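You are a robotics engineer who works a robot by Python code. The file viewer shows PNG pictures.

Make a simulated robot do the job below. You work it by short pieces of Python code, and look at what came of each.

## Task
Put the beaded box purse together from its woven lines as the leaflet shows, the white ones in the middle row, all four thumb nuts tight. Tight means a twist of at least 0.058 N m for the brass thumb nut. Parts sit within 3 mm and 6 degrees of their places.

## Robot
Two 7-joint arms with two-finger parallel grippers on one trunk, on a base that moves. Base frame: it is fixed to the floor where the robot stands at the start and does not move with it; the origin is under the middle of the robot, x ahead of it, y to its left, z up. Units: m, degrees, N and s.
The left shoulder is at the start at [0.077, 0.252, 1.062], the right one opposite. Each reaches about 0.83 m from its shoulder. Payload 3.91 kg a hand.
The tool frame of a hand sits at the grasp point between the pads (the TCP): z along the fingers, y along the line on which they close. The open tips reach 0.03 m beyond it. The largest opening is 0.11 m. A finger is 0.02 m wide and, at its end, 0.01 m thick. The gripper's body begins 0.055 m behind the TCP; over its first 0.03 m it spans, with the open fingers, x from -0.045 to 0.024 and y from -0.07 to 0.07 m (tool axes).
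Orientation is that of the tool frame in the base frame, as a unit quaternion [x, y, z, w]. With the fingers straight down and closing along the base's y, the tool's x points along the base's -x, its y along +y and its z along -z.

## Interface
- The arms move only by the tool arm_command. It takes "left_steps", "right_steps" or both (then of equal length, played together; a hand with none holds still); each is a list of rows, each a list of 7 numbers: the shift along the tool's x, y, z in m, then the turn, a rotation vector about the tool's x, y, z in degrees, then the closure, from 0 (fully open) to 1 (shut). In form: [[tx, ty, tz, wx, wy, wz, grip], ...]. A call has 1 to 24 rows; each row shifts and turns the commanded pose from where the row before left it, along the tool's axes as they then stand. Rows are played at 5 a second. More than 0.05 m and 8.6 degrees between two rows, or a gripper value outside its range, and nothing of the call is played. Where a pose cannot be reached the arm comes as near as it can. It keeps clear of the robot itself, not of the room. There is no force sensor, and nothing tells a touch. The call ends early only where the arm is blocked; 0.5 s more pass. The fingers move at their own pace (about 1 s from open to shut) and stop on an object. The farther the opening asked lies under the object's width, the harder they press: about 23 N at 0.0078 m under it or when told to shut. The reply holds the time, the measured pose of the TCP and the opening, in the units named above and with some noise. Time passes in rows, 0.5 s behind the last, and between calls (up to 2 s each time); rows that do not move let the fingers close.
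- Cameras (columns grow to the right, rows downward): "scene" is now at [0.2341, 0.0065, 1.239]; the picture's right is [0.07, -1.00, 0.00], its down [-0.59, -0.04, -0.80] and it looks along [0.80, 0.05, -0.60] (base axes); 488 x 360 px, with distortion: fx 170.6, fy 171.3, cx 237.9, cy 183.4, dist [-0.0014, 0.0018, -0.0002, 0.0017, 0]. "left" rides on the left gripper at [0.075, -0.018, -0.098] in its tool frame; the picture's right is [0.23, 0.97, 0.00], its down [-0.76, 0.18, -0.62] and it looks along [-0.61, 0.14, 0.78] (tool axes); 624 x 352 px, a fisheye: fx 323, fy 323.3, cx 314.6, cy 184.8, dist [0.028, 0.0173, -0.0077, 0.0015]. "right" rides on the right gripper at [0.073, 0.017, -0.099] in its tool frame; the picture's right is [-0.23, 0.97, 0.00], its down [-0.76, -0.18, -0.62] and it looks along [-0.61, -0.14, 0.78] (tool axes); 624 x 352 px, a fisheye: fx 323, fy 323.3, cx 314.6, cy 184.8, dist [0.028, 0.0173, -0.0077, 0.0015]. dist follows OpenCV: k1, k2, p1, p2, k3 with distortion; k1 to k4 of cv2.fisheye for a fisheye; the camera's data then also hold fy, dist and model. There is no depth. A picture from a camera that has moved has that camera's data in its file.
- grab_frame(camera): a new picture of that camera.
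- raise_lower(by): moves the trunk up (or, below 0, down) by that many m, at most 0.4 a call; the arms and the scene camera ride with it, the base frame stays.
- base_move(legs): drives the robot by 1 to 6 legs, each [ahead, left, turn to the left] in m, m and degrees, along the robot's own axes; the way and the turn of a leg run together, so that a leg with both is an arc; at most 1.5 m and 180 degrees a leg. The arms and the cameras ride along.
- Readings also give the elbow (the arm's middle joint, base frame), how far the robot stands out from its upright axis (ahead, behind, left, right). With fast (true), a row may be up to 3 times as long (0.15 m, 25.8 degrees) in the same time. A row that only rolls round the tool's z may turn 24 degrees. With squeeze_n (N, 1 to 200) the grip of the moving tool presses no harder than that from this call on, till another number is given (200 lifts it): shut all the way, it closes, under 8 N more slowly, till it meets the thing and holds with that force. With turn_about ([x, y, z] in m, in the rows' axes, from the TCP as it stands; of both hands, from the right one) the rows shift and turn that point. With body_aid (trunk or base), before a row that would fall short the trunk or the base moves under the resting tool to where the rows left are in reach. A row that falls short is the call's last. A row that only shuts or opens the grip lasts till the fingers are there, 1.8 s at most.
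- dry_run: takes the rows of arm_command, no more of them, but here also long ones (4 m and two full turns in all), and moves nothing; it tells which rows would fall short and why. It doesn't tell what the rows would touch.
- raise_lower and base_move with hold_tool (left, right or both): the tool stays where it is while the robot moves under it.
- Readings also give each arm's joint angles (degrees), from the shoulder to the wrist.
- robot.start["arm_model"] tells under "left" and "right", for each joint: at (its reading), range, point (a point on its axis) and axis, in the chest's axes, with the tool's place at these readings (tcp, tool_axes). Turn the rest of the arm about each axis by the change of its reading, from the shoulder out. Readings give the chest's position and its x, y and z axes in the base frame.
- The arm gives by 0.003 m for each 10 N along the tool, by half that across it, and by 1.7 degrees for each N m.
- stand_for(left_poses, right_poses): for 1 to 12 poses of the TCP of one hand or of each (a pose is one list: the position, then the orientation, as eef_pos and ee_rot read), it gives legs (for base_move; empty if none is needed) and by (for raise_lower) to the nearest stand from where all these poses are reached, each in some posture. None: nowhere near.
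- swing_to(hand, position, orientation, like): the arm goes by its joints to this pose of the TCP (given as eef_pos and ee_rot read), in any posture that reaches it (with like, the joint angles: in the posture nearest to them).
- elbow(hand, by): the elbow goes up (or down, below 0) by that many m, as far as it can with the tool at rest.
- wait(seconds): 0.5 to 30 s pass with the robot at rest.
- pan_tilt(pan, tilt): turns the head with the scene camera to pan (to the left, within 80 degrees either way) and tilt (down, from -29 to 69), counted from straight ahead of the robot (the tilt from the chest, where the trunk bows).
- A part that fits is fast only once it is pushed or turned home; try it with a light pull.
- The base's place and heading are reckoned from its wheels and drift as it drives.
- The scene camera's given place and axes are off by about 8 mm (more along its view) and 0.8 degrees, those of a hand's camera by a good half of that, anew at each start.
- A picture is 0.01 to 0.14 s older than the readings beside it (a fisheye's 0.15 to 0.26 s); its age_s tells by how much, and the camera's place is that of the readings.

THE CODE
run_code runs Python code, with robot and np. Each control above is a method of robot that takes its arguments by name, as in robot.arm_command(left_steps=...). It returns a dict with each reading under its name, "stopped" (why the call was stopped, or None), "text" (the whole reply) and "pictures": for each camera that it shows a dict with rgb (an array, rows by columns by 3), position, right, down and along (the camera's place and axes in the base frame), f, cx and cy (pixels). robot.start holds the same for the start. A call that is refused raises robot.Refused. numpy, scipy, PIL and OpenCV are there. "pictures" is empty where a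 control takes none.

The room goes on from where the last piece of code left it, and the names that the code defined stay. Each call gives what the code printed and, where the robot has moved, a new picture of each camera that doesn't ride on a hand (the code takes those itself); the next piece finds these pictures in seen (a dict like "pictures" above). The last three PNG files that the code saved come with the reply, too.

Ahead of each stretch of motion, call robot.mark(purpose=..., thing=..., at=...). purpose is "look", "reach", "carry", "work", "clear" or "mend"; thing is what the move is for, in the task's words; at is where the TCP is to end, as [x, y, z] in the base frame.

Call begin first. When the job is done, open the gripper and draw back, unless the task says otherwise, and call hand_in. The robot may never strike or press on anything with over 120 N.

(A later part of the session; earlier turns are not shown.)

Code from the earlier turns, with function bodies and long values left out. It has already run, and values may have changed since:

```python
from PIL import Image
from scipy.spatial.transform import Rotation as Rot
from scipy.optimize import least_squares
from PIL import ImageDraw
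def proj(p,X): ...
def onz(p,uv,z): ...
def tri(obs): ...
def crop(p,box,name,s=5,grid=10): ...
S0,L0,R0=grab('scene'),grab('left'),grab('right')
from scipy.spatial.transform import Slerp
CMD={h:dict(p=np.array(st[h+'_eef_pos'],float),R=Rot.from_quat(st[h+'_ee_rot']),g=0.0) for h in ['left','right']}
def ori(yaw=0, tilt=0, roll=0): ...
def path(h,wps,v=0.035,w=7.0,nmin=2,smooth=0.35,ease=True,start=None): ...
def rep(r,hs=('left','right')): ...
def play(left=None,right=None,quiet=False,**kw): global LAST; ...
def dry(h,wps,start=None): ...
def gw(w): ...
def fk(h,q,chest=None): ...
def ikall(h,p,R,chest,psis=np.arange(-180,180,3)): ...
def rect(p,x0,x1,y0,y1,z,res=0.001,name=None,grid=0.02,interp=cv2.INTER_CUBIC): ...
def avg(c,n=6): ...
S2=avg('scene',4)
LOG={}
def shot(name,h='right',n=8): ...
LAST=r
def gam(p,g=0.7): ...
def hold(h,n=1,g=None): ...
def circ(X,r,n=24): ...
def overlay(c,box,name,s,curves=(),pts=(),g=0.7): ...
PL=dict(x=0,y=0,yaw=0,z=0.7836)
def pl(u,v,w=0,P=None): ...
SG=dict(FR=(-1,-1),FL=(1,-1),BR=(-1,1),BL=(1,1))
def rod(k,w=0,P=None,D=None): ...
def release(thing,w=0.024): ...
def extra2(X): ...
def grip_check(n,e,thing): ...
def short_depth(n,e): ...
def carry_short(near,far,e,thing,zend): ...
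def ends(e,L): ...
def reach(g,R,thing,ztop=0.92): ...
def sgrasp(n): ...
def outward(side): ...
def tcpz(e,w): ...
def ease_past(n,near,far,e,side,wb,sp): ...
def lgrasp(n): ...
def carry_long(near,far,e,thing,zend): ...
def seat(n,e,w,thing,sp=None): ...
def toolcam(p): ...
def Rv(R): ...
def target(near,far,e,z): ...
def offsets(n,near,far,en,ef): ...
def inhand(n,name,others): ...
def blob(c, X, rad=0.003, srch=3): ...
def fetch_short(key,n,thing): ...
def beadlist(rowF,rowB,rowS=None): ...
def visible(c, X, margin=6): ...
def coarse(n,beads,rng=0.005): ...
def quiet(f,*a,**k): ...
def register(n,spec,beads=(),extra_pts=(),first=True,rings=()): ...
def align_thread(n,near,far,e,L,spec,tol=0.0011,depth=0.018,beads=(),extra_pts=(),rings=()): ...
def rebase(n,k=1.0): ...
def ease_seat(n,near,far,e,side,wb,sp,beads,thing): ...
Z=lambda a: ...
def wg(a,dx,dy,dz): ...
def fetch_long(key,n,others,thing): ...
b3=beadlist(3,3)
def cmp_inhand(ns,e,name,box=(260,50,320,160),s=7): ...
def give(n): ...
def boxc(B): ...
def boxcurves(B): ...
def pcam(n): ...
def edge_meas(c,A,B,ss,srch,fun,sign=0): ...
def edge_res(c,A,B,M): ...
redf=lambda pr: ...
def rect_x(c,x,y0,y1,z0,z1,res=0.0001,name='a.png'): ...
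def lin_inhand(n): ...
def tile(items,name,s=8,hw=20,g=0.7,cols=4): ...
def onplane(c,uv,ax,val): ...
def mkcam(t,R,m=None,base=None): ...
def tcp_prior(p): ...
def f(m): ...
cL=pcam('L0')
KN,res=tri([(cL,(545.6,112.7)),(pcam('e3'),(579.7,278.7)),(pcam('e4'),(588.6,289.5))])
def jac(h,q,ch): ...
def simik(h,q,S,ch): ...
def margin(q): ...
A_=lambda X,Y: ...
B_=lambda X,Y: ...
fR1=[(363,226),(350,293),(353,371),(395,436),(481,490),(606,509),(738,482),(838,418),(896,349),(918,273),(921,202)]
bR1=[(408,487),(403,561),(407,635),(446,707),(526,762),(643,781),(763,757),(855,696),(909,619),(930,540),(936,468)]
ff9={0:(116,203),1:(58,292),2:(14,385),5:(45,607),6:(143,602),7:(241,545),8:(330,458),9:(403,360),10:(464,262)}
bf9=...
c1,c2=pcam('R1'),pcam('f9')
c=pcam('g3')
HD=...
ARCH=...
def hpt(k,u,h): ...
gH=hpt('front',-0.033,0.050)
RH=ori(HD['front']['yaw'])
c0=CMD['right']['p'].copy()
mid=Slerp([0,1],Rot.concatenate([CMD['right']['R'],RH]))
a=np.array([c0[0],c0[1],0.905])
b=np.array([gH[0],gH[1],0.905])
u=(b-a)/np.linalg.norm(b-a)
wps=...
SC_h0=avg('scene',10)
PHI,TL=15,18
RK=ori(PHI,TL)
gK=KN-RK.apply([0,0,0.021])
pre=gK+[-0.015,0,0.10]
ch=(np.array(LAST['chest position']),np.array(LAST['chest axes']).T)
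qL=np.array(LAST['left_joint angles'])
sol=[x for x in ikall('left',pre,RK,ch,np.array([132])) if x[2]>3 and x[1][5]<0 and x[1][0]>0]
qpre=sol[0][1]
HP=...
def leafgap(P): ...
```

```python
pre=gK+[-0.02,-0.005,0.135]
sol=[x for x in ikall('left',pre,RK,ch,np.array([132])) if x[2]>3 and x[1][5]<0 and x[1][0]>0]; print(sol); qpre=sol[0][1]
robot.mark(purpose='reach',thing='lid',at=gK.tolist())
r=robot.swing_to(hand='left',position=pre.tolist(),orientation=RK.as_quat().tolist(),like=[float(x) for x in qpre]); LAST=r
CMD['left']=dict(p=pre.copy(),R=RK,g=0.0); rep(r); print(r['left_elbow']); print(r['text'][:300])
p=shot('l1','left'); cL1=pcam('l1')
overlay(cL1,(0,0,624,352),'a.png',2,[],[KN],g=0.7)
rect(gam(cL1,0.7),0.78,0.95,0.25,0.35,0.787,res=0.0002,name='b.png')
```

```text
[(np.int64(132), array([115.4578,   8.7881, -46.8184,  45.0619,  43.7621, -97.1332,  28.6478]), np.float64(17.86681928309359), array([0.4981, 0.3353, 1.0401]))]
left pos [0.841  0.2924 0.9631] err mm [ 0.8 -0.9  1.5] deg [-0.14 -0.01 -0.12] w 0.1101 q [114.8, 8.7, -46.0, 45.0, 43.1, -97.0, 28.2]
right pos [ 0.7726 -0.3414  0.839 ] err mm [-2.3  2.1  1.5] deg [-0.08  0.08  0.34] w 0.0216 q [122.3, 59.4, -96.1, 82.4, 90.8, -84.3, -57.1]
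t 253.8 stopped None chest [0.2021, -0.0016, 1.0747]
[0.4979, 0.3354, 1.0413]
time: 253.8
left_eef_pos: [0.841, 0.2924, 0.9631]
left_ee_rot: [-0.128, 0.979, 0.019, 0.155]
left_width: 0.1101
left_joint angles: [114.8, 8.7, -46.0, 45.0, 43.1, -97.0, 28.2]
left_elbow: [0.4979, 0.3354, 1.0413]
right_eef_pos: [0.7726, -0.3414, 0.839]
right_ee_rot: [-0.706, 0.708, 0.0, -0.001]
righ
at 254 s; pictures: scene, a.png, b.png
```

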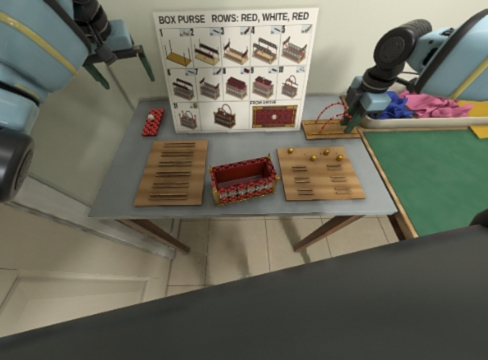

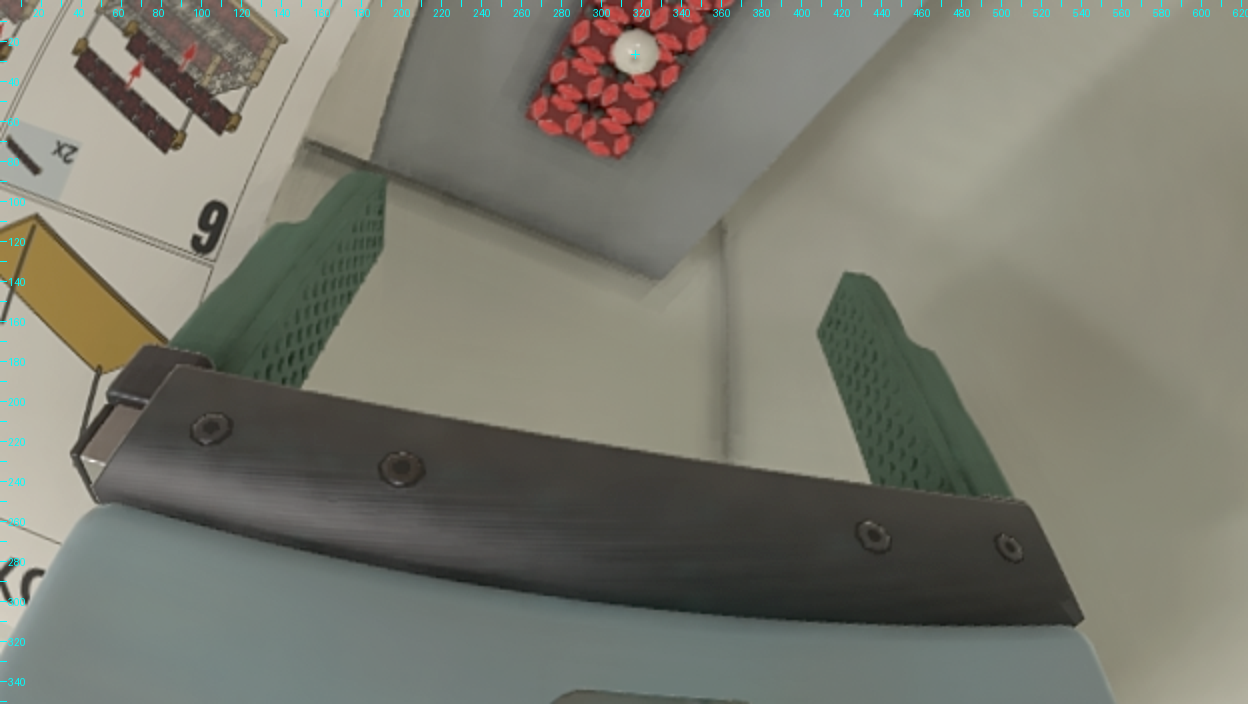

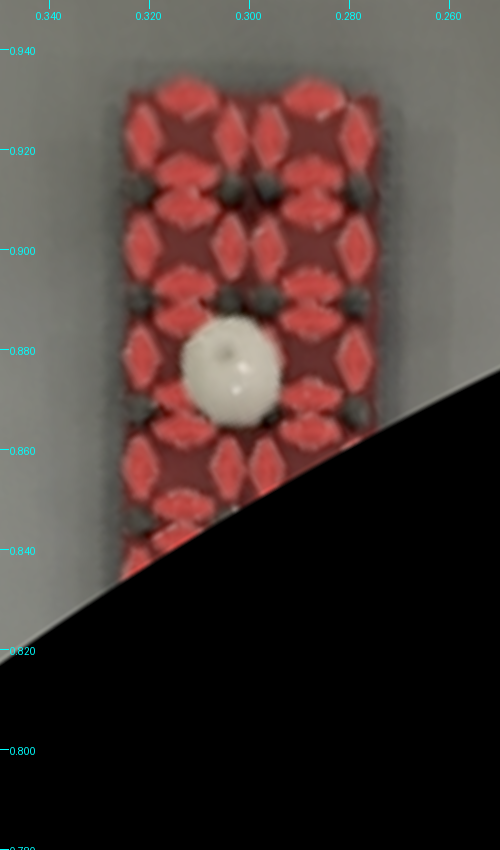

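```python
KN2,res=tri([(cL1,(316.5,25.0)),(cL,(545.6,112.7)),(pcam('e3'),(579.7,278.7)),(pcam('e4'),(588.6,289.5))]); print(KN2,res, onz(cL1,np.array([[316.5,25.0]]),0.8062))
KN=np.array([0.8670,0.3002,0.8062]); gK=KN-RK.apply([0,0,0.021])
wps=[(gK+[-0.004,0,0.045],None,gw(0.04)),(gK+[0,0,0.015],None,gw(0.036)),(gK,None,None)]
dry('left',wps)
r=play(left=path('left',wps,v=0.022,smooth=0.25)); print(r['left_elbow'])
p=shot('l2','left'); give('l2'); tc=toolcam(p)
overlay(tc,(200,0,440,200),'a.png',5,[],[np.array([0,0,0.021])],g=0.7)
```

```text
[0.8657 0.2992 0.8071] [array([0.2, 0.7]), array([0.6, 0. ]), array([0.2, 0.6]), array([-0.7, -0.1])] [[0.8657 0.2989 0.8062]]
every row is in reach
left pos [0.8604 0.2987 0.8257] err mm [-0.3  0.2 -0.5] deg [ 0.22 -0.19 -0.08] w 0.0365 q [106.5, 4.7, -47.0, 32.1, 38.9, -79.8, 24.0]
t 256.4 stopped None chest [0.2021, -0.0016, 1.0745]
[0.4971, 0.3087, 0.9916]
l2 d(tool) [-0.6  0.4  0.4] rot(tool) [-0.05 -0.32  0.11]
at 256 s; pictures: scene, a.png
```

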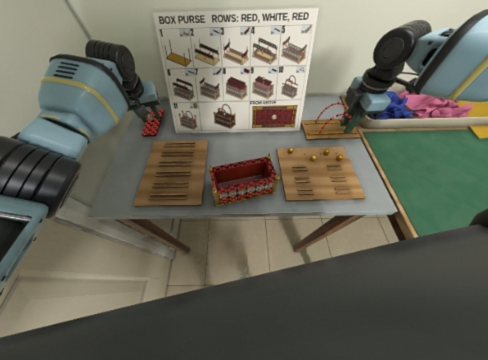

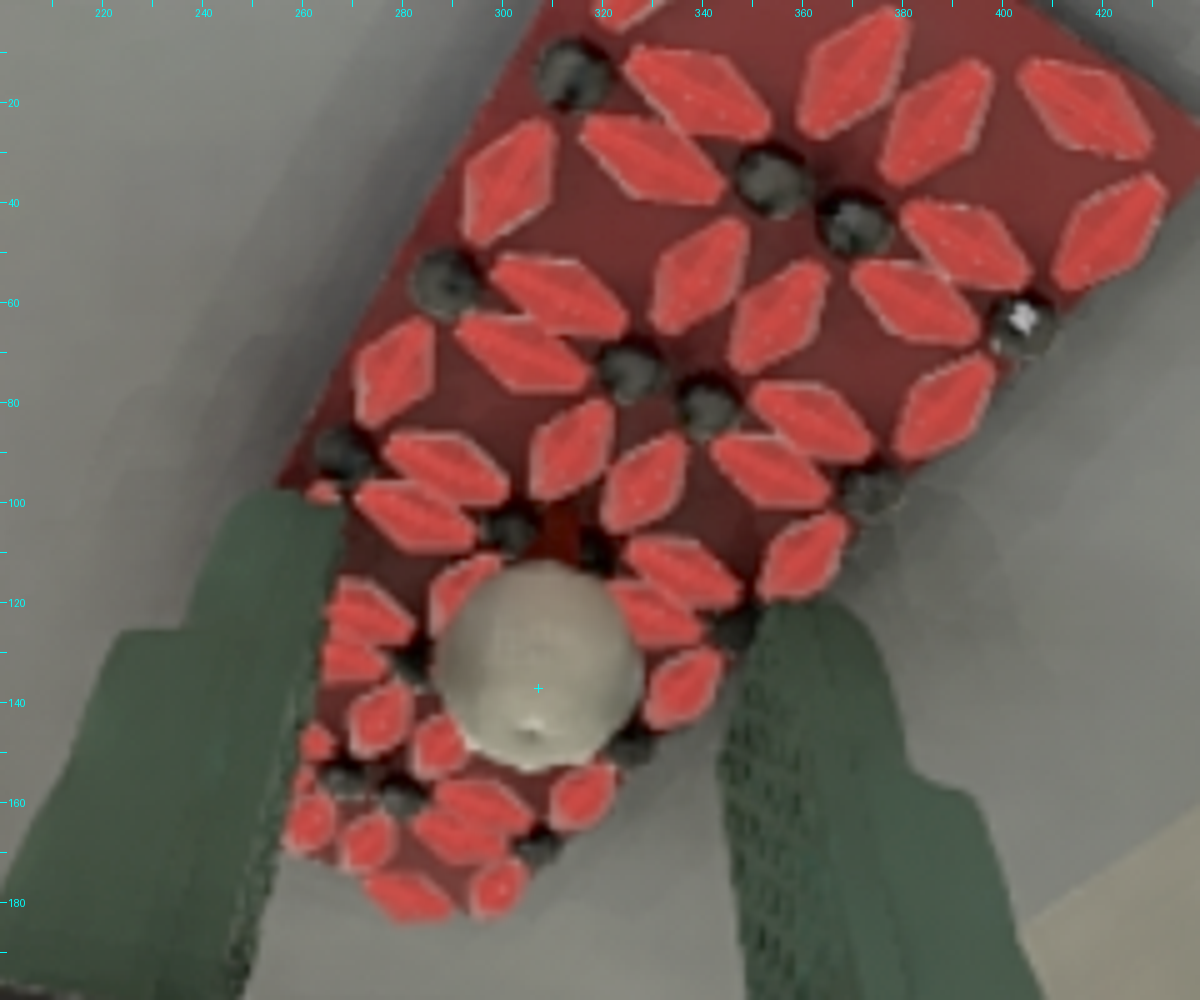

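```python
C_=lambda X,Y:(200+X/5-0.5,Y/5-0.5)
ob={(0,0):(574,74),(0,1):(772,180),(0,2):(854,224),(0,3):(1022,325),(1,0):(447,283),(1,1):(631,372),(1,2):(708,407),(1,3):(871,490),(2,0):(343,456),(4,1):(342,778),(4,2):(400,797),(4,3):(535,848)}
P=onz(pcam('l2'),np.array([C_(*v) for v in ob.values()]),0.787); print(np.round(P[:,:2],4))
r=play(left=hold('left',1,1.0)); p=shot('l3','left')
assert 0.014<r['left_width']<0.021
robot.mark(purpose='carry',thing='lid',at=pl(0,0,0.108).tolist())
r=play(left=hold('left',2)+path('left',[(CMD['left']['p']+[0,0,0.018],None,None)],v=0.009)); p=shot('l4','left')
W=Image.new('RGB',(1440,600))
for k,n in enumerate(['l3','l4']): W.paste(crop(gam(LOG[n],0.7),(210,0,450,200),'a.png',3),(k*720,0))
W.save('a.png')
```

```text
[[0.8228 0.2793]
 [0.8232 0.2971]
 [0.8232 0.3049]
 [0.8236 0.3224]
 [0.8454 0.2791]
 [0.8459 0.297 ]
 [0.8457 0.3047]
 [0.846  0.3224]
 [0.8677 0.2786]
 [0.9131 0.2962]
 [0.9128 0.3034]
 [0.9132 0.3213]]
left pos [0.8604 0.2987 0.8257] err mm [-0.3  0.2 -0.5] deg [ 0.22 -0.19 -0.08] w 0.0168 q [106.5, 4.7, -47.0, 32.1, 38.9, -79.8, 24.0]
t 257.2 stopped None chest [0.2021, -0.0016, 1.0745]
left pos [0.8607 0.2983 0.8443] err mm [-0.  -0.2  0.1] deg [ 0.11 -0.21 -0.09] w 0.0171 q [107.6, 5.2, -46.6, 33.9, 39.0, -82.2, 24.5]
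t 258.9 stopped None chest [0.2021, -0.0015, 1.0745]
at 259 s; pictures: scene, a.png
```

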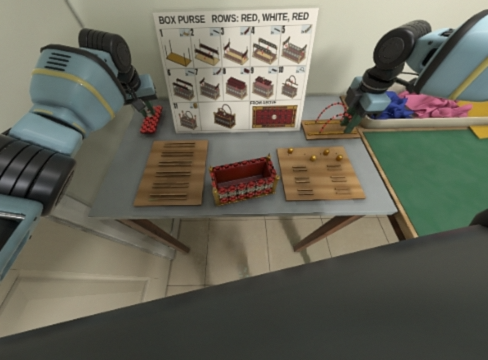

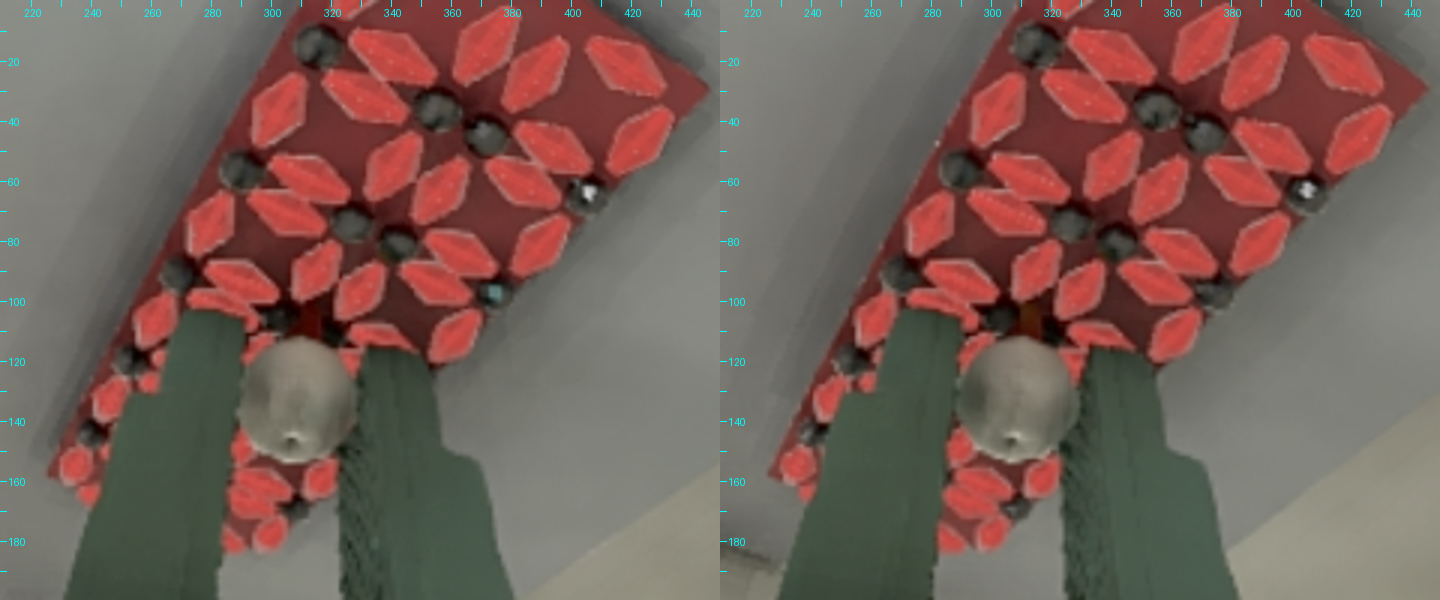

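```python
LB=[(a,b,0) for a in (-0.045,-0.0225,0,0.0225,0.045) for b in (-0.0216,-0.0038,0.0038,0.0216)]
LBv=[LB[i] for i in (0,1,2,3,4,5,6,7,8,12,16,19)]
t2,R2=tcp_prior(LOG['l2']); LID=(R2.inv().apply(np.array([0.868,0.3003,0.787])-t2),R2.inv()*Rot.from_euler('z',-0.6,degrees=True))
def lid_fit(n,L0,beads=LBv,sr=4):
    tc=toolcam(LOG[n]); L=L0
    for it in range(2):
        X=L[0]+L[1].apply(beads); uv=np.array([blob(tc,x,0.0031,srch=sr if it==0 else 1.5) for x in X])
        def pose(x): return L0[0]+x[:3],Rot.from_rotvec(x[3:])*L0[1]
        def f(x):
            t,R=pose(x); return np.r_[((proj(tc,t+R.apply(beads))-uv)/0.5).ravel(),x[:3]/0.0015,x[3:]/0.05]
        s=least_squares(f,np.zeros(6),x_scale=1e-3,loss='soft_l1'); L=pose(s.x)
    print(n,'lid shift mm',np.round(s.x[:3]*1e3,2),'rot',np.round(np.degrees(s.x[3:]),2),'rms px',round(np.sqrt((s.fun[:-6]**2).mean())*0.5,2)); return L
Lref=lid_fit('l3',LID); L4=lid_fit('l4',Lref)
def leafgap(P):
    n=np.array([-np.cos(np.radians(28)),0,np.sin(np.radians(28))]); d=(P-[0.808,0,0.78])@n; dy=np.maximum(P[:,1]-0.215,0); return np.where(d>0,np.hypot(d,dy),dy).min()
LC=LID[0]+LID[1].apply([(a,b,-0.007) for a in (-0.068,0,0.068) for b in (-0.026,0.026)])
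Rf=ori(PL['yaw']-180+15.6,TL); hov=pl(0,0,0.084+0.007+0.007)-Rf.apply(LID[0]); print(hov)
mid=Slerp([0,1],Rot.concatenate([RK,Rf]))
wps=[(np.array([0.852,0.296,0.875]),None,None),(np.array([0.795,0.225,0.925]),mid(0.12),None),(np.array([0.735,0.11,0.94]),mid(0.35),None),(hov+[0.03,0.008,0.014],mid(0.92),None),(hov,Rf,None)]
S=path('left',wps,v=0.028,w=6,smooth=0.3); o=simik('left',LAST['left_joint angles'],S,ch)
for (q,el,er,wr),(t,R,g) in zip(o,S): P=t+R.apply(LC); print(np.round(t,3),np.round(q).astype(int),np.round(el,3),'leaf %.3f lid zmin %.3f'%(leafgap(P),P[:,2].min()))
dry('left',wps)
```

```text
l3 lid shift mm [-0.91  1.    2.51] rot [-0.35 -0.7   0.17] rms px 0.84
l4 lid shift mm [ 0.24  0.03 -0.27] rot [-0.17  0.21 -0.04] rms px 0.92
[0.5855 0.0001 0.9206]
[0.858 0.298 0.853] [108   6 -46  36  39 -84  25] [0.497 0.317 0.998] leaf 0.058 lid zmin 0.807
[0.85  0.292 0.874] [108   8 -46  43  40 -89  28] [0.494 0.327 0.996] leaf 0.052 lid zmin 0.828
[0.836 0.276 0.889] [106   9 -46  51  40 -93  29] [0.49  0.337 0.988] leaf 0.032 lid zmin 0.843
[0.821 0.257 0.902] [105  10 -46  58  41 -97  31] [0.487 0.342 0.982] leaf 0.010 lid zmin 0.856
[0.806 0.238 0.916] [ 105   11  -45   64   42 -101   32] [0.486 0.344 0.978] leaf 0.000 lid zmin 0.869
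[0.791 0.218 0.925] [ 104   10  -45   69   43 -104   33] [0.485 0.342 0.975] leaf 0.001 lid zmin 0.879
[0.779 0.194 0.929] [ 103    9  -46   73   44 -105   33] [0.485 0.338 0.971] leaf 0.004 lid zmin 0.883
[0.766 0.169 0.932] [ 103    8  -46   76   45 -107   33] [0.486 0.331 0.967] leaf 0.017 lid zmin 0.886
[0.753 0.145 0.935] [ 102    7  -47   79   46 -108   33] [0.487 0.323 0.965] leaf 0.029 lid zmin 0.889
[0.741 0.121 0.938] [ 102    5  -47   81   47 -109   33] [0.489 0.314 0.963] leaf 0.042 lid zmin 0.892
[0.726 0.103 0.94 ] [ 101    5  -48   84   49 -109   32] [0.489 0.309 0.959] leaf 0.056 lid zmin 0.893
[0.711 0.089 0.939] [ 101    5  -48   88   50 -110   29] [0.487 0.309 0.954] leaf 0.072 lid zmin 0.893
[0.695 0.076 0.938] [ 100    5  -49   91   52 -110   26] [0.486 0.307 0.949] leaf 0.088 lid zmin 0.892
[0.679 0.062 0.937] [  99    4  -49   93   54 -111   24] [0.485 0.305 0.945] leaf 0.104 lid zmin 0.891
[0.663 0.049 0.937] [  98    4  -50   95   56 -111   21] [0.484 0.301 0.942] leaf 0.122 lid zmin 0.890
[0.647 0.035 0.936] [  98    3  -50   98   58 -111   19] [0.483 0.297 0.939] leaf 0.140 lid zmin 0.890
[0.632 0.022 0.935] [  97    2  -51   99   59 -111   16] [0.483 0.292 0.936] leaf 0.158 lid zmin 0.889
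[0.614 0.009 0.933] [  97    1  -52  101   61 -111   13] [0.482 0.287 0.932] leaf 0.178 lid zmin 0.887
[0.594 0.002 0.924] [  95    2  -53  105   62 -111   12] [0.478 0.287 0.923] leaf 0.197 lid zmin 0.878
[0.586 0.    0.921] [  94    2  -54  106   62 -111   12] [0.476 0.287 0.919] leaf 0.204 lid zmin 0.874
every row is in reach
at 259 s; pictures: scene
```

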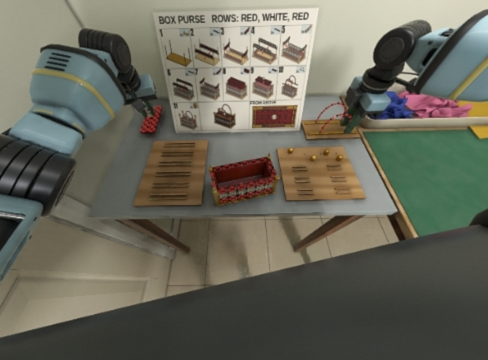

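```python
wps=[(np.array([0.848,0.296,0.868]),None,None),(np.array([0.775,0.243,0.912]),mid(0.15),None),(np.array([0.715,0.12,0.928]),mid(0.42),None),(hov+[0.03,0.012,0.010],mid(0.92),None),(hov,Rf,None)]
S=path('left',wps,v=0.028,w=6,smooth=0.3); o=simik('left',LAST['left_joint angles'],S,ch)
for (q,el,er,wr),(t,R,g) in zip(o,S): P=t+R.apply(LC); print(np.round(t,3),np.round(q).astype(int),np.round(el,3),'leaf %.3f lid zmin %.3f'%(leafgap(P),P[:,2].min()))
tc=toolcam(LOG['l4']); X=LID[0]+LID[1].apply(LBv)
im=overlay(tc,(210,0,450,200),'a.png',5,[],list(X),g=0.7); d=ImageDraw.Draw(im)
for x in X:
    u,v=(blob(tc,x,0.0031,3)-[210,0]+.5)*5; d.ellipse([u-2,v-2,u+2,v+2],fill=(255,255,0))
im.save('a.png')
```

```text
[0.856 0.298 0.852] [108   6 -46  37  39 -85  26] [0.496 0.319 0.995] leaf 0.057 lid zmin 0.806
[0.842 0.291 0.87 ] [106   9 -46  47  40 -90  29] [0.49  0.336 0.986] leaf 0.050 lid zmin 0.824
[0.823 0.278 0.883] [104  12 -46  58  41 -95  30] [0.482 0.351 0.974] leaf 0.032 lid zmin 0.837
[0.803 0.263 0.895] [102  14 -45  66  43 -99  31] [0.476 0.36  0.965] leaf 0.014 lid zmin 0.849
[0.783 0.248 0.907] [ 101   15  -45   73   44 -103   32] [0.472 0.367 0.96 ] leaf 0.000 lid zmin 0.861
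[0.768 0.228 0.914] [ 100   15  -45   78   45 -105   32] [0.471 0.366 0.955] leaf 0.019 lid zmin 0.868
[0.756 0.203 0.917] [ 100   14  -45   81   47 -106   32] [0.472 0.36  0.952] leaf 0.019 lid zmin 0.871
[0.744 0.179 0.92 ] [  99   12  -46   84   48 -107   31] [0.474 0.352 0.95 ] leaf 0.031 lid zmin 0.874
[0.732 0.154 0.924] [  99   11  -47   86   49 -108   31] [0.476 0.344 0.948] leaf 0.043 lid zmin 0.877
[0.72  0.13  0.927] [  99    9  -47   88   50 -109   30] [0.478 0.334 0.947] leaf 0.056 lid zmin 0.880
[0.706 0.11  0.928] [  99    8  -48   91   51 -110   28] [0.479 0.328 0.944] leaf 0.071 lid zmin 0.882
[0.691 0.094 0.929] [  98    8  -49   93   53 -110   26] [0.479 0.324 0.941] leaf 0.086 lid zmin 0.882
[0.676 0.078 0.929] [  98    7  -49   95   55 -110   24] [0.479 0.319 0.938] leaf 0.103 lid zmin 0.883
[0.661 0.061 0.929] [  97    6  -50   97   56 -110   21] [0.479 0.314 0.936] leaf 0.120 lid zmin 0.883
[0.646 0.045 0.93 ] [  97    5  -51   99   58 -110   19] [0.48  0.307 0.934] leaf 0.138 lid zmin 0.884
[0.631 0.029 0.93 ] [  97    4  -51  100   60 -110   16] [0.481 0.3   0.933] leaf 0.156 lid zmin 0.884
[0.614 0.013 0.929] [  97    2  -52  102   61 -110   13] [0.481 0.293 0.931] leaf 0.176 lid zmin 0.883
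[0.594 0.003 0.923] [  95    2  -53  105   62 -111   12] [0.478 0.29  0.924] leaf 0.196 lid zmin 0.877
[0.586 0.    0.921] [  95    2  -54  106   63 -111   12] [0.477 0.289 0.921] leaf 0.204 lid zmin 0.874
at 259 s; pictures: a.png
```

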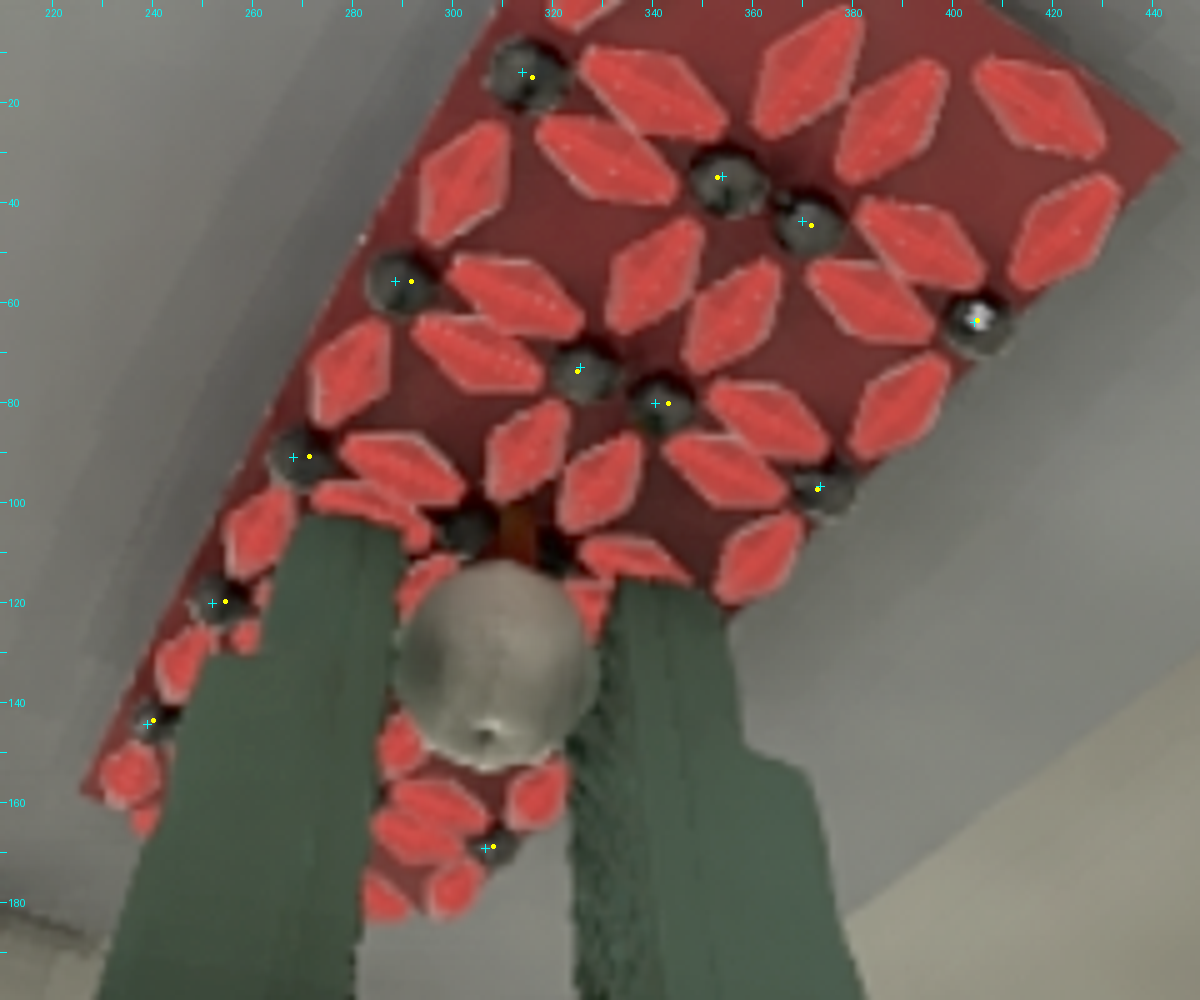

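```python
import time
def simik(h,q,S,ch,its=2):
    q=np.array(q,float); out=[]
    for p,R,g in S:
        for it in range(its):
            t,Rc,J=jac(h,q,ch); er=np.r_[p-t,Rot.from_matrix(R.as_matrix()@Rc.T).as_rotvec()]
            q=q+J.T@np.linalg.solve(J@J.T+1e-8*np.eye(6),er)
        t,Rc,pts=fk(h,q,ch); out.append((q.copy(),pts[3],np.linalg.norm(p-t),pts[5],pts[1]))
    return out
DH=np.array([(x,0.385,1.02) for x in np.linspace(0.31,0.44,8)]+[(0.44,y,1.02) for y in (0.41,0.44)])
def armgap(o):
    A=np.r_[np.linspace(o[4],o[1],12),np.linspace(o[1],o[3],12)]
    return min(np.linalg.norm(A[:,None]-DH[None],axis=2).min()-0.01,0.44-A[:,1].max())-0.06
LC=LID[0]+LID[1].apply([(a,b,-0.007) for a in np.linspace(-0.068,0.068,7) for b in (-0.026,0,0.026)])
def mkw(x): return [(np.array([0.853,0.297,0.868]),None,None),(x[0:3],ori(x[3],x[4]),None),(x[5:8],ori(x[8],x[9]),None),(hov+[0.02,0.008,0.008],ori(-58,TL),None),(hov,Rf,None)]
def ev(x,show=False):
    S=path('left',mkw(x),v=0.028,w=7,smooth=0.3); o=simik('left',LAST['left_joint angles'],S,ch)
    Sd=path('left',mkw(x),v=0.007,w=1.75,smooth=1.2)
    lg=min(leafgap(t+R.apply(LC)) for t,R,g in Sd); ag=min(armgap(k) for k in o); mg=min(margin(k[0]) for k in o); q4=min(k[0][3] for k in o)
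    if show:
        for k,(t,R,g) in zip(o,S): P=t+R.apply(LC); print(np.round(t,3),np.round(k[0]).astype(int),np.round(k[1],3),'leaf %.3f arm %.3f zmin %.3f'%(leafgap(P),armgap(k),P[:,2].min()))
    return max(0,0.022-lg)*1000+max(0,0.02-ag)*1000+max(0,3.5-mg)*3+len(S)*0.3+max(0,25-q4),(lg,ag,mg,len(S))
x=np.array([0.785,0.235,0.92,22,15,0.72,0.12,0.93,0,16]); best=ev(x); print(best); rng=np.random.default_rng(0); t0=time.time(); sg=np.array([.008,.008,.006,5,2,.01,.015,.004,7,2])
while time.time()-t0<45:
    x2=x+sg*rng.normal(size=10)*(rng.random(10)<0.5)*rng.choice([0.4,1]); c=ev(x2)
    if c[0]<best[0]: x,best=x2,c
print(np.round(x,3),best); ev(x,True); XB=x
```

```text
(np.float64(59.490621722710834), (np.float64(0.0), np.float64(-0.004275625801976594), np.float64(1.1950013597552527), 21))
[ 0.835  0.226  0.919 28.966  6.225  0.723  0.143  0.924  1.326 21.286] (np.float64(38.33553676640783), (np.float64(0.0), np.float64(0.009664463233592172), np.float64(3.9401006480444636), 20))
[0.858 0.298 0.853] [108   6 -46  36  39 -84  25] [0.497 0.317 0.997] leaf 0.058 arm 0.011 zmin 0.807
[0.851 0.288 0.873] [109   6 -46  39  40 -89  28] [0.498 0.318 1.003] leaf 0.048 arm 0.010 zmin 0.825
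[0.846 0.267 0.889] [112   2 -46  34  40 -92  32] [0.504 0.297 1.022] leaf 0.027 arm 0.027 zmin 0.836
[0.84  0.245 0.905] [117  -3 -45  26  40 -95  36] [0.509 0.27  1.047] leaf 0.006 arm 0.052 zmin 0.847
[0.83  0.224 0.917] [118  -5 -44  25  41 -98  40] [0.509 0.259 1.055] leaf 0.000 arm 0.063 zmin 0.856
[0.81  0.207 0.92 ] [ 109    2  -44   51   41 -106   45] [0.501 0.298 1.003] leaf 0.000 arm 0.026 zmin 0.862
[0.787 0.191 0.921] [ 105    5  -45   63   42 -108   45] [0.495 0.31  0.982] leaf 0.000 arm 0.019 zmin 0.867
[0.765 0.174 0.922] [ 102    7  -46   74   42 -110   46] [0.487 0.321 0.963] leaf 0.016 arm 0.017 zmin 0.872
[0.742 0.158 0.923] [  99    8  -46   84   42 -110   46] [0.48  0.329 0.949] leaf 0.034 arm 0.017 zmin 0.876
[0.722 0.142 0.924] [  97    9  -47   91   42 -111   45] [0.475 0.333 0.938] leaf 0.052 arm 0.019 zmin 0.875
[0.707 0.126 0.925] [  97    9  -48   94   45 -111   41] [0.474 0.332 0.935] leaf 0.065 arm 0.021 zmin 0.876
[0.694 0.11  0.925] [  96    9  -48   96   47 -111   38] [0.474 0.33  0.933] leaf 0.078 arm 0.024 zmin 0.877
[0.68  0.094 0.926] [  96    8  -49   98   49 -111   34] [0.474 0.326 0.931] leaf 0.092 arm 0.026 zmin 0.878
[0.666 0.078 0.926] [  96    7  -50  100   52 -111   31] [0.475 0.322 0.93 ] leaf 0.107 arm 0.029 zmin 0.879
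[0.652 0.062 0.927] [  96    6  -50  101   54 -111   27] [0.476 0.317 0.929] leaf 0.123 arm 0.032 zmin 0.880
[0.639 0.046 0.927] [  96    5  -51  102   56 -111   23] [0.477 0.31  0.929] leaf 0.140 arm 0.036 zmin 0.881
[0.625 0.031 0.928] [  96    4  -52  103   59 -111   19] [0.478 0.303 0.929] leaf 0.158 arm 0.040 zmin 0.882
[0.611 0.015 0.928] [  96    3  -53  103   61 -111   15] [0.48  0.295 0.929] leaf 0.177 arm 0.045 zmin 0.882
[0.594 0.003 0.924] [  95    2  -54  105   62 -110   13] [0.478 0.29  0.925] leaf 0.196 arm 0.048 zmin 0.878
[0.586 0.    0.921] [  95    2  -54  106   63 -110   12] [0.477 0.29  0.921] leaf 0.204 arm 0.049 zmin 0.874
at 259 s; pictures: none, as the robot has not moved
```

```python
def leafgap(P):
    n=np.array([-np.cos(np.radians(28)),0,np.sin(np.radians(28))]); d=(P-[0.808,0,0.78])@n; dy=P[:,1]-0.215
    return np.where((d>0)&(dy>0),np.hypot(d,dy),np.maximum(d,dy)).min()
def mkw(x): return [(x[0:3],ori(x[3],x[4]),None),(x[5:8],ori(x[8],x[9]),None),(hov+[0.045,0.03,0.006],ori(-45,TL+1),None),(hov,Rf,None)]
def ev(x,show=False):
    S=path('left',mkw(x),v=0.028,w=7,smooth=0.3); o=simik('left',LAST['left_joint angles'],S,ch)
    Sd=path('left',mkw(x),v=0.009,w=2.25,smooth=0.93); PP=[t+R.apply(LC) for t,R,g in Sd]
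    lg=min(leafgap(P) for P in PP); ag=min(armgap(k) for k in o[2:]); mg=min(margin(k[0]) for k in o); q4=min(k[0][3] for k in o)
    zc=min(min(P[:,2].min()-0.797, (P[:,2]-0.868+np.maximum(0,np.hypot(np.maximum(P[:,0]-0.635,0),np.maximum(P[:,1]-0.085,0))-0.02)).min()) for P in PP)
    if show:
        for k,(t,R,g) in zip(o,S): P=t+R.apply(LC); print(np.round(t,3),np.round(k[0]).astype(int),np.round(k[1],3),'leaf %.3f arm %.3f zmin %.3f'%(leafgap(P),armgap(k),P[:,2].min()))
    return max(0,0.022-lg)*1500+max(0,0.02-ag)*1000+max(0,3.5-mg)*3+len(S)*0.3+max(0,25-q4)+max(0,-zc)*2000+0.1*(abs(x[4]-18)+abs(x[9]-18)),(lg,ag,mg,zc,len(S))
x=np.array([0.785,0.255,0.865,30,14,0.725,0.15,0.89,15,16]); best=ev(x); print(best); t0=time.time()
while time.time()-t0<50:
    x2=x+sg*rng.normal(size=10)*(rng.random(10)<0.5)*rng.choice([0.4,1]); c=ev(x2)
    if c[0]<best[0]: x,best=x2,c
print(np.round(x,3),best); ev(x,True); XB=x
```

```text
(np.float64(88.1006379559669), (np.float64(-0.005211221961673229), np.float64(0.0036781160435773452), np.float64(2.150165318109501), np.float64(-0.010006208505681458), 21))
[ 0.763  0.265  0.866 42.816 20.093  0.701  0.191  0.908  3.392 20.8  ] (np.float64(24.784087561356625), (np.float64(0.02247439913551585), np.float64(0.002005201637866015), np.float64(3.8833794747648653), np.float64(0.0015081022556520107), 21))
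[0.853 0.296 0.846] [106   7 -47  40  38 -85  29] [0.493 0.322 0.987] leaf 0.055 arm 0.008 zmin 0.800
[0.831 0.288 0.851] [102  10 -47  53  36 -92  41] [0.483 0.34  0.966] leaf 0.047 arm 0.001 zmin 0.804
[0.807 0.28  0.856] [100  12 -47  63  35 -98  51] [0.475 0.351 0.951] leaf 0.043 arm 0.002 zmin 0.809
[0.782 0.271 0.861] [  97   13  -46   71   33 -104   61] [0.468 0.357 0.939] leaf 0.044 arm 0.005 zmin 0.814
[0.762 0.262 0.867] [  96   14  -46   77   32 -109   68] [0.464 0.359 0.93 ] leaf 0.047 arm 0.008 zmin 0.819
[0.75  0.25  0.874] [  95   15  -46   82   34 -110   64] [0.459 0.365 0.926] leaf 0.037 arm 0.007 zmin 0.826
[0.739 0.237 0.882] [  94   16  -46   87   36 -110   60] [0.457 0.369 0.924] leaf 0.023 arm 0.006 zmin 0.833
[0.729 0.224 0.889] [  94   16  -46   90   38 -111   57] [0.455 0.373 0.923] leaf 0.032 arm 0.004 zmin 0.840
[0.718 0.211 0.896] [  94   17  -47   94   41 -111   53] [0.453 0.375 0.923] leaf 0.046 arm 0.003 zmin 0.848
[0.707 0.199 0.904] [  94   17  -47   97   43 -111   49] [0.453 0.377 0.923] leaf 0.056 arm 0.002 zmin 0.855
[0.697 0.181 0.909] [  94   17  -47   99   46 -111   46] [0.454 0.375 0.923] leaf 0.067 arm 0.003 zmin 0.860
[0.687 0.159 0.912] [  94   16  -48  101   48 -111   42] [0.457 0.368 0.923] leaf 0.077 arm 0.007 zmin 0.863
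[0.677 0.136 0.914] [  95   14  -49  102   50 -111   39] [0.461 0.359 0.924] leaf 0.088 arm 0.011 zmin 0.866
[0.667 0.113 0.917] [  95   12  -50  103   52 -111   36] [0.464 0.35  0.925] leaf 0.099 arm 0.015 zmin 0.869
[0.657 0.09  0.92 ] [  95   11  -51  103   54 -110   32] [0.469 0.339 0.927] leaf 0.112 arm 0.020 zmin 0.872
[0.647 0.067 0.922] [  96    8  -52  103   56 -110   29] [0.473 0.327 0.929] leaf 0.126 arm 0.026 zmin 0.875
[0.637 0.045 0.925] [  97    6  -52  102   57 -109   25] [0.477 0.315 0.932] leaf 0.141 arm 0.033 zmin 0.878
[0.624 0.026 0.926] [  97    5  -53  103   59 -109   21] [0.479 0.305 0.932] leaf 0.158 arm 0.038 zmin 0.879
[0.607 0.014 0.924] [  97    4  -54  104   62 -109   17] [0.479 0.301 0.93 ] leaf 0.178 arm 0.041 zmin 0.877
[0.591 0.004 0.921] [  96    3  -55  106   63 -109   14] [0.479 0.296 0.928] leaf 0.197 arm 0.044 zmin 0.875
[0.586 0.    0.921] [  96    3  -55  106   64 -109   13] [0.479 0.295 0.927] leaf 0.204 arm 0.046 zmin 0.874
at 259 s; pictures: none, as the robot has not moved
```

```python
X=np.array([[0.31,0.39,1.02],[0.44,0.39,1.02]])
for n in LOG:
    try: c=pcam(n)
    except Exception as ex: continue
    uv=proj(c,X)
    if ((uv[:,0]>0)&(uv[:,0]<624)&(uv[:,1]>0)&(uv[:,1]<352)).any() and uv[:,0].max()>545: print(n,np.round(uv).ravel(),np.round(c['position'],2))
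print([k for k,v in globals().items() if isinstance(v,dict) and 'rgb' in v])
for k,v in list(globals().items()):
    if isinstance(v,dict) and 'rgb' in v and v['rgb'].shape[1]==488:
        print(k,np.round(v['position'],2),np.round(proj(v,X)).ravel())
for k,v in robot.start['pictures'].items(): print(k,np.round(v['position'],2))
```

```text
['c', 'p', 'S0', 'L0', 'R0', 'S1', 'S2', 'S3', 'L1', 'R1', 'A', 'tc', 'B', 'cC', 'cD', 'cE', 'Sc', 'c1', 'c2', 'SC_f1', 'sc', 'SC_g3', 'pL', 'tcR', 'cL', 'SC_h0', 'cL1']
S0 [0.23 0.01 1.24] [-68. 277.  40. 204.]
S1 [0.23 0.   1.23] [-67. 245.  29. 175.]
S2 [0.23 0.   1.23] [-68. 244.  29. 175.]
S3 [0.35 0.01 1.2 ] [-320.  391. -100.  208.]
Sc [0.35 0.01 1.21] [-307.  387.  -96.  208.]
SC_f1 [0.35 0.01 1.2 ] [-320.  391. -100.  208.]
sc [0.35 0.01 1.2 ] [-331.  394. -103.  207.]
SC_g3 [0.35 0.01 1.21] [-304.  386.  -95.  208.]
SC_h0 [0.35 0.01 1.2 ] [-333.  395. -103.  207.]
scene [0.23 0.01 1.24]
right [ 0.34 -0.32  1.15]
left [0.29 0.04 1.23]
at 259 s; pictures: none, as the robot has not moved
```

```python
overlay(S0,(0,120,200,360),'a.png',5,[],list(X),g=0.8)
overlay(S2,(0,120,200,360),'b.png',5,[],list(X),g=0.8)
```

```text
at 259 s; pictures: a.png, b.png
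```

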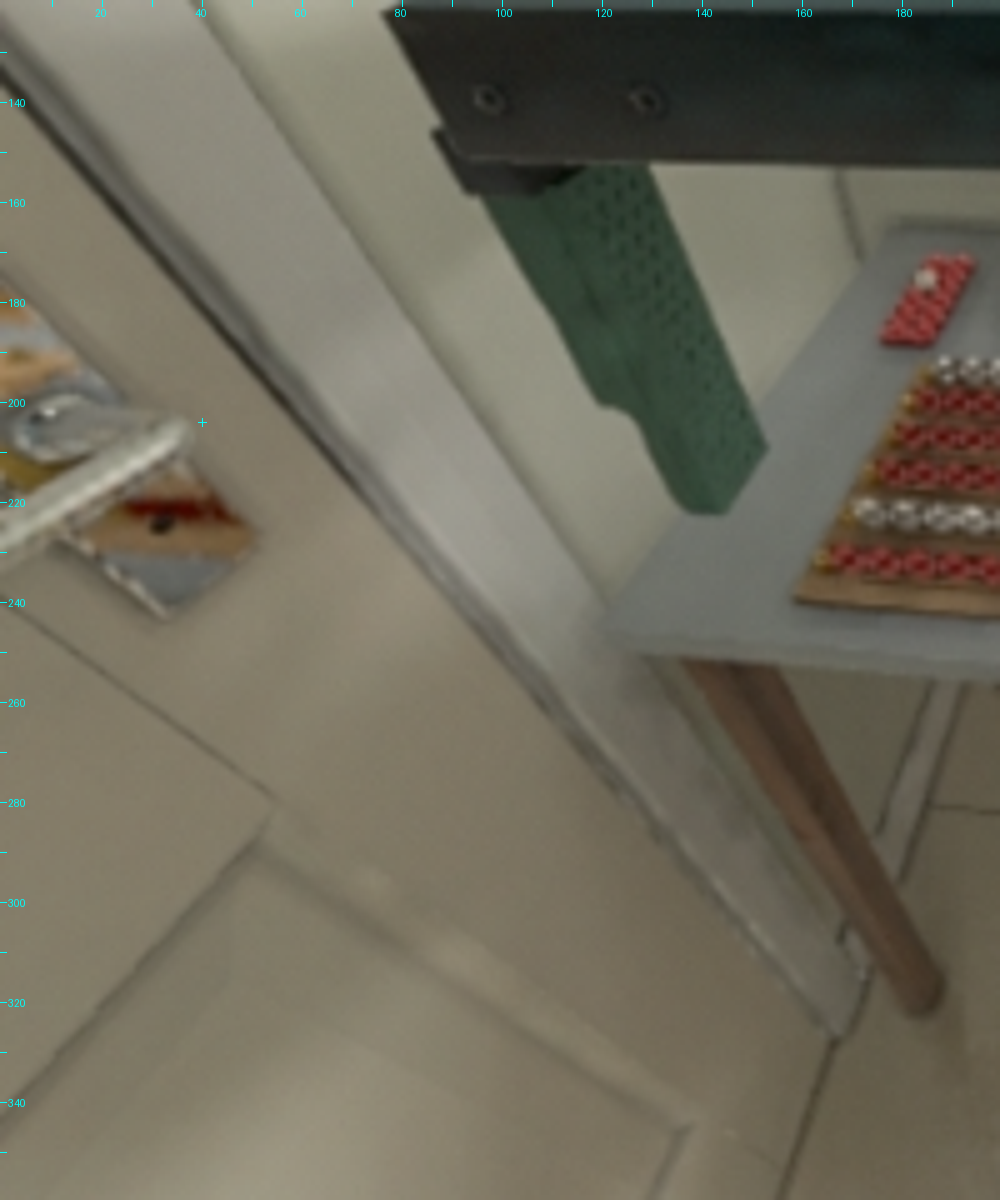

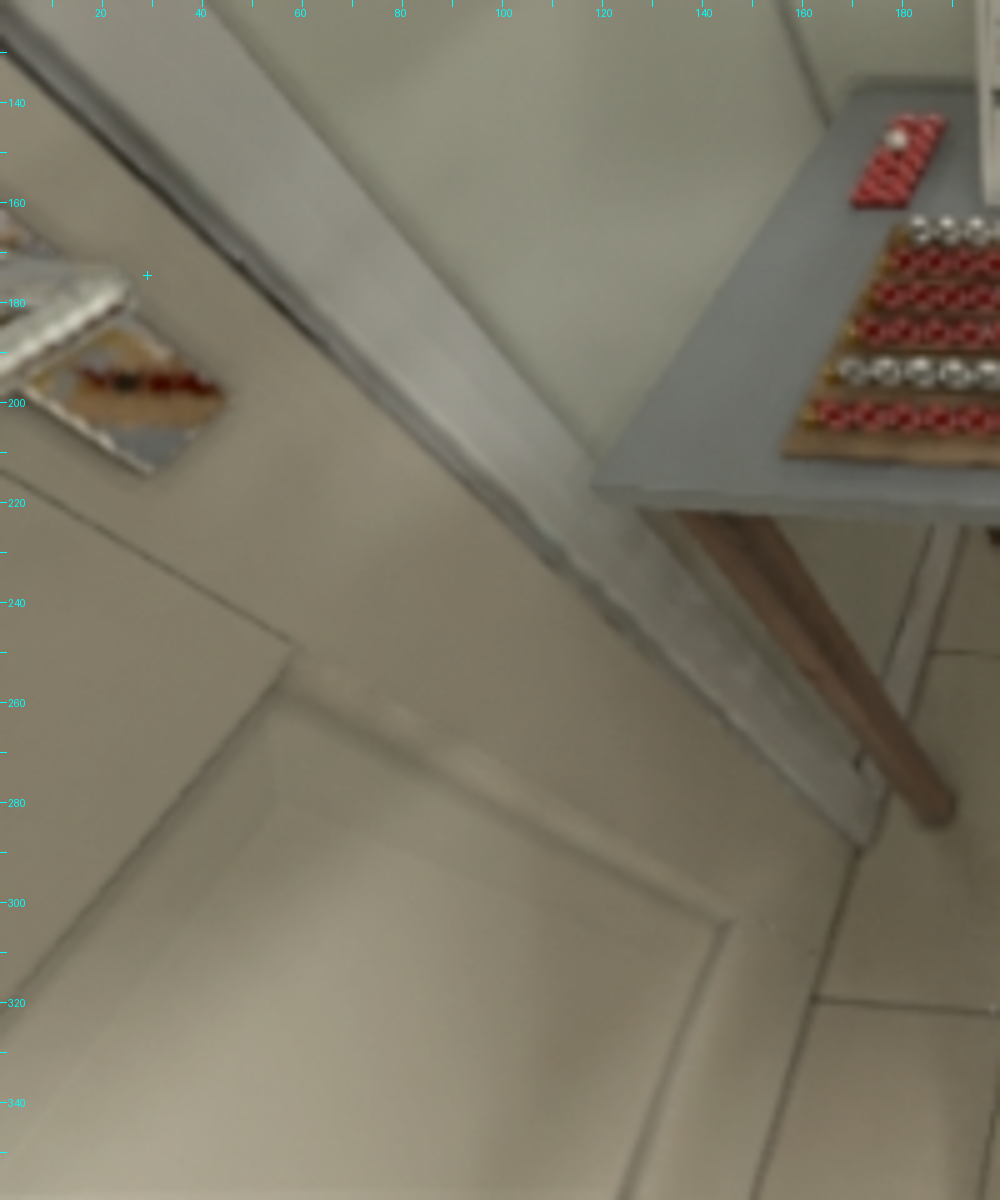

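```python
DH=np.array([(x,0.398,1.013) for x in np.linspace(0.31,0.445,10)]+[(0.445,y,1.013) for y in (0.42,0.44)])
def armgap(o):
    A=np.r_[np.linspace(o[4],o[1],14),np.linspace(o[1],o[3],12)]
    fr=np.hypot(np.maximum(0.51-A[:,0],0),0.435-A[:,1]).min()
    return min(np.linalg.norm(A[:,None]-DH[None],axis=2).min()-0.01,0.452-A[:,1].max(),fr)-0.064
def mkw(x): return [(x[10:13],ori(x[13],x[14]),None),(x[0:3],ori(x[3],x[4]),None),(x[5:8],ori(x[8],x[9]),None),(hov+[0.045,0.03,0.006],ori(-45,TL+1),None),(hov,Rf,None)]
sg=np.array([.008,.008,.006,5,3,.01,.015,.004,7,3,.008,.008,.006,5,3]); out=[]
for x in (np.array([0.763,0.255,0.866,42,20,0.701,0.17,0.908,10,20,0.82,0.27,0.85,30,15]),np.array([0.79,0.215,0.925,35,30,0.72,0.11,0.93,10,28,0.84,0.28,0.88,25,22])):
    best=ev(x); t0=time.time()
    while time.time()-t0<40:
        x2=x+sg*rng.normal(size=15)*(rng.random(15)<0.35)*rng.choice([0.4,1]); c=ev(x2)
        if c[0]<best[0]: x,best=x2,c
    print(np.round(x,3),best); out.append((best[0],x))
XB=min(out,key=lambda a:a[0])[1]; ev(XB,True)
```

```text
[ 0.752  0.254  0.853 50.203 25.536  0.708  0.169  0.912 12.729 24.825  0.85   0.266  0.855 23.045 21.207] (np.float64(17.045901831335378), (np.float64(0.021878956274530223), np.float64(0.013769791413389687), np.float64(2.733988418706602), np.float64(0.0014534121131976052), 23))
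[ 0.783  0.221  0.947 45.571 33.201  0.71   0.13   0.931 10.885 33.423  0.854  0.281  0.877 28.913 13.107] (np.float64(21.919765734585255), (np.float64(0.022058977913350607), np.float64(0.01123113239277665), np.float64(2.5371707665112524), np.float64(0.0021992019854021327), 24))
[0.858 0.29  0.847] [107   5 -47  38  38 -84  29] [0.496 0.315 0.991] leaf 0.050 arm 0.019 zmin 0.800
[0.848 0.27  0.853] [104   7 -48  47  35 -88  40] [0.491 0.32  0.976] leaf 0.027 arm 0.017 zmin 0.804
[0.826 0.263 0.854] [101   9 -49  58  32 -94  51] [0.483 0.332 0.958] leaf 0.022 arm 0.014 zmin 0.804
[0.801 0.26  0.854] [  98   11  -49   67   30 -100   61] [0.474 0.342 0.941] leaf 0.027 arm 0.014 zmin 0.802
[0.776 0.257 0.853] [  95   12  -49   74   27 -105   70] [0.466 0.349 0.928] leaf 0.035 arm 0.017 zmin 0.800
[0.754 0.252 0.855] [  93   12  -49   79   25 -111   78] [0.461 0.349 0.918] leaf 0.045 arm 0.021 zmin 0.801
[0.743 0.238 0.864] [  93   13  -49   85   27 -112   74] [0.458 0.355 0.915] leaf 0.037 arm 0.018 zmin 0.810
[0.735 0.222 0.875] [  93   14  -49   89   29 -112   70] [0.458 0.357 0.916] leaf 0.022 arm 0.017 zmin 0.821
[0.727 0.206 0.886] [  94   14  -49   92   32 -112   66] [0.458 0.358 0.918] leaf 0.030 arm 0.016 zmin 0.832
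[0.719 0.19  0.897] [  94   14  -49   95   34 -112   63] [0.46  0.358 0.921] leaf 0.043 arm 0.015 zmin 0.843
[0.711 0.175 0.907] [  95   14  -49   97   37 -112   59] [0.461 0.357 0.924] leaf 0.058 arm 0.014 zmin 0.854
[0.702 0.158 0.913] [  95   13  -50   99   40 -112   55] [0.463 0.354 0.925] leaf 0.066 arm 0.014 zmin 0.860
[0.693 0.142 0.915] [  95   13  -50  101   42 -111   51] [0.464 0.351 0.925] leaf 0.073 arm 0.016 zmin 0.862
[0.683 0.125 0.916] [  95   12  -51  102   45 -111   47] [0.466 0.347 0.926] leaf 0.082 arm 0.018 zmin 0.865
[0.674 0.108 0.918] [  95   11  -51  102   47 -111   43] [0.468 0.342 0.927] leaf 0.092 arm 0.021 zmin 0.868
[0.665 0.091 0.92 ] [  96   10  -52  103   50 -110   39] [0.47  0.337 0.928] leaf 0.103 arm 0.024 zmin 0.870
[0.655 0.075 0.922] [  96    9  -52  103   52 -110   34] [0.472 0.33  0.929] leaf 0.114 arm 0.028 zmin 0.873
[0.646 0.058 0.924] [  97    8  -53  103   55 -109   30] [0.475 0.323 0.931] leaf 0.127 arm 0.032 zmin 0.875
[0.637 0.041 0.925] [  97    6  -53  102   57 -109   26] [0.478 0.314 0.934] leaf 0.141 arm 0.037 zmin 0.878
[0.625 0.027 0.926] [  97    5  -54  103   60 -109   21] [0.48  0.307 0.934] leaf 0.157 arm 0.042 zmin 0.879
[0.607 0.015 0.924] [  97    4  -55  104   62 -109   18] [0.48  0.303 0.932] leaf 0.177 arm 0.045 zmin 0.877
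[0.591 0.004 0.921] [  97    3  -55  106   64 -109   14] [0.48  0.298 0.93 ] leaf 0.197 arm 0.049 zmin 0.875
[0.586 0.    0.921] [  96    3  -56  106   64 -109   13] [0.48  0.296 0.929] leaf 0.204 arm 0.050 zmin 0.874
at 259 s; pictures: none, as the robot has not moved
```

```python
x=XB.copy(); x[2]+=0.004; x[12]+=0.004; x[3]=46
print(ev(x)); dry('left',mkw(x))
S=path('left',mkw(x),v=0.028,w=7,smooth=0.3); print(len(S))
r=play(left=S); print(r['left_elbow']); p=shot('l5','left'); give('l5')
tc=toolcam(p); c=pcam('l5')
im=overlay(c,(0,0,624,352),'a.png',2,[circ(rod(k,0.072),0.005) for k in SG],[rod(k,0.083) for k in SG]+[pl(*b) for b in b3],g=0.7)
overlay(tc,(210,0,450,200),'b.png',5,[],list(LID[0]+LID[1].apply(LBv)),g=0.7)
```

```text
(np.float64(19.201915330744786), (np.float64(0.02130554963556094), np.float64(0.011855929593759196), np.float64(2.839974511598271), np.float64(0.0014441041282664546), 22))
every row is in reach
22
STOPPED time: 262.7
left_eef_pos: [0.6933, 0.1463, 0.9071]
left_ee_rot: [-0.032, 0.979, 0.011, 0.201]
left_width: 0.0169
left_joint angles: [100.0, 17.5, -59.0, 100.2, 48.9, -105.5, 58.4]
left_elbow: [0.4644, 0.3732, 0.9569]
right_eef_pos: [0.7724, -0.3414, 0.8367]
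right_ee_rot: [-0.706, 0.708, 0.0, -0.003]
right_width: 0.0216
right_joint angles: [122.0, 59.4, -96.2, 82.5, 90.7, -84.0, -57.0]
right_elbow: [0.5003, -0.4812, 1.0571]
left joints allow a turn about the tool's z of: [240.0, -120.0]
trunk travel left (down, up): [-0.326, 0.188]
robot x, y, heading: [0.1426, -0.017, 9.8]
stands out: [0.623, 0.311, 0.398, 0.589]
chest position: [0.202, -0.0016, 1.075]
chest axes: [[0.8341, 0.144, -0.5325], [-0.1701, 0.9854, 0.0], [0.5247, 0.0905, 0.8465]]
head pan, tilt: [-11.9, 60.0]
stopped in row 13 (left hand): the arm was blocked; the commanded pose is now the measured one
left pos [0.6933 0.1463 0.9071] err mm [107.8 146.2 -13.5] deg [-2.27 -5.07 66.7 ] w 0.0169 q [100.0, 17.5, -59.0, 100.2, 48.9, -105.5, 58.4]
t 262.7 stopped stopped in row 13 (left hand): the arm was blocked; the commanded pose is now the measured one chest [0.202, -0.0016, 1.075]
[0.4644, 0.3732, 0.9569]
l5 d(tool) [ 80.9 163.  -11.4] rot(tool) [-24.6   -4.53 -64.12]
at 263 s; pictures: scene, a.png, b.png
```

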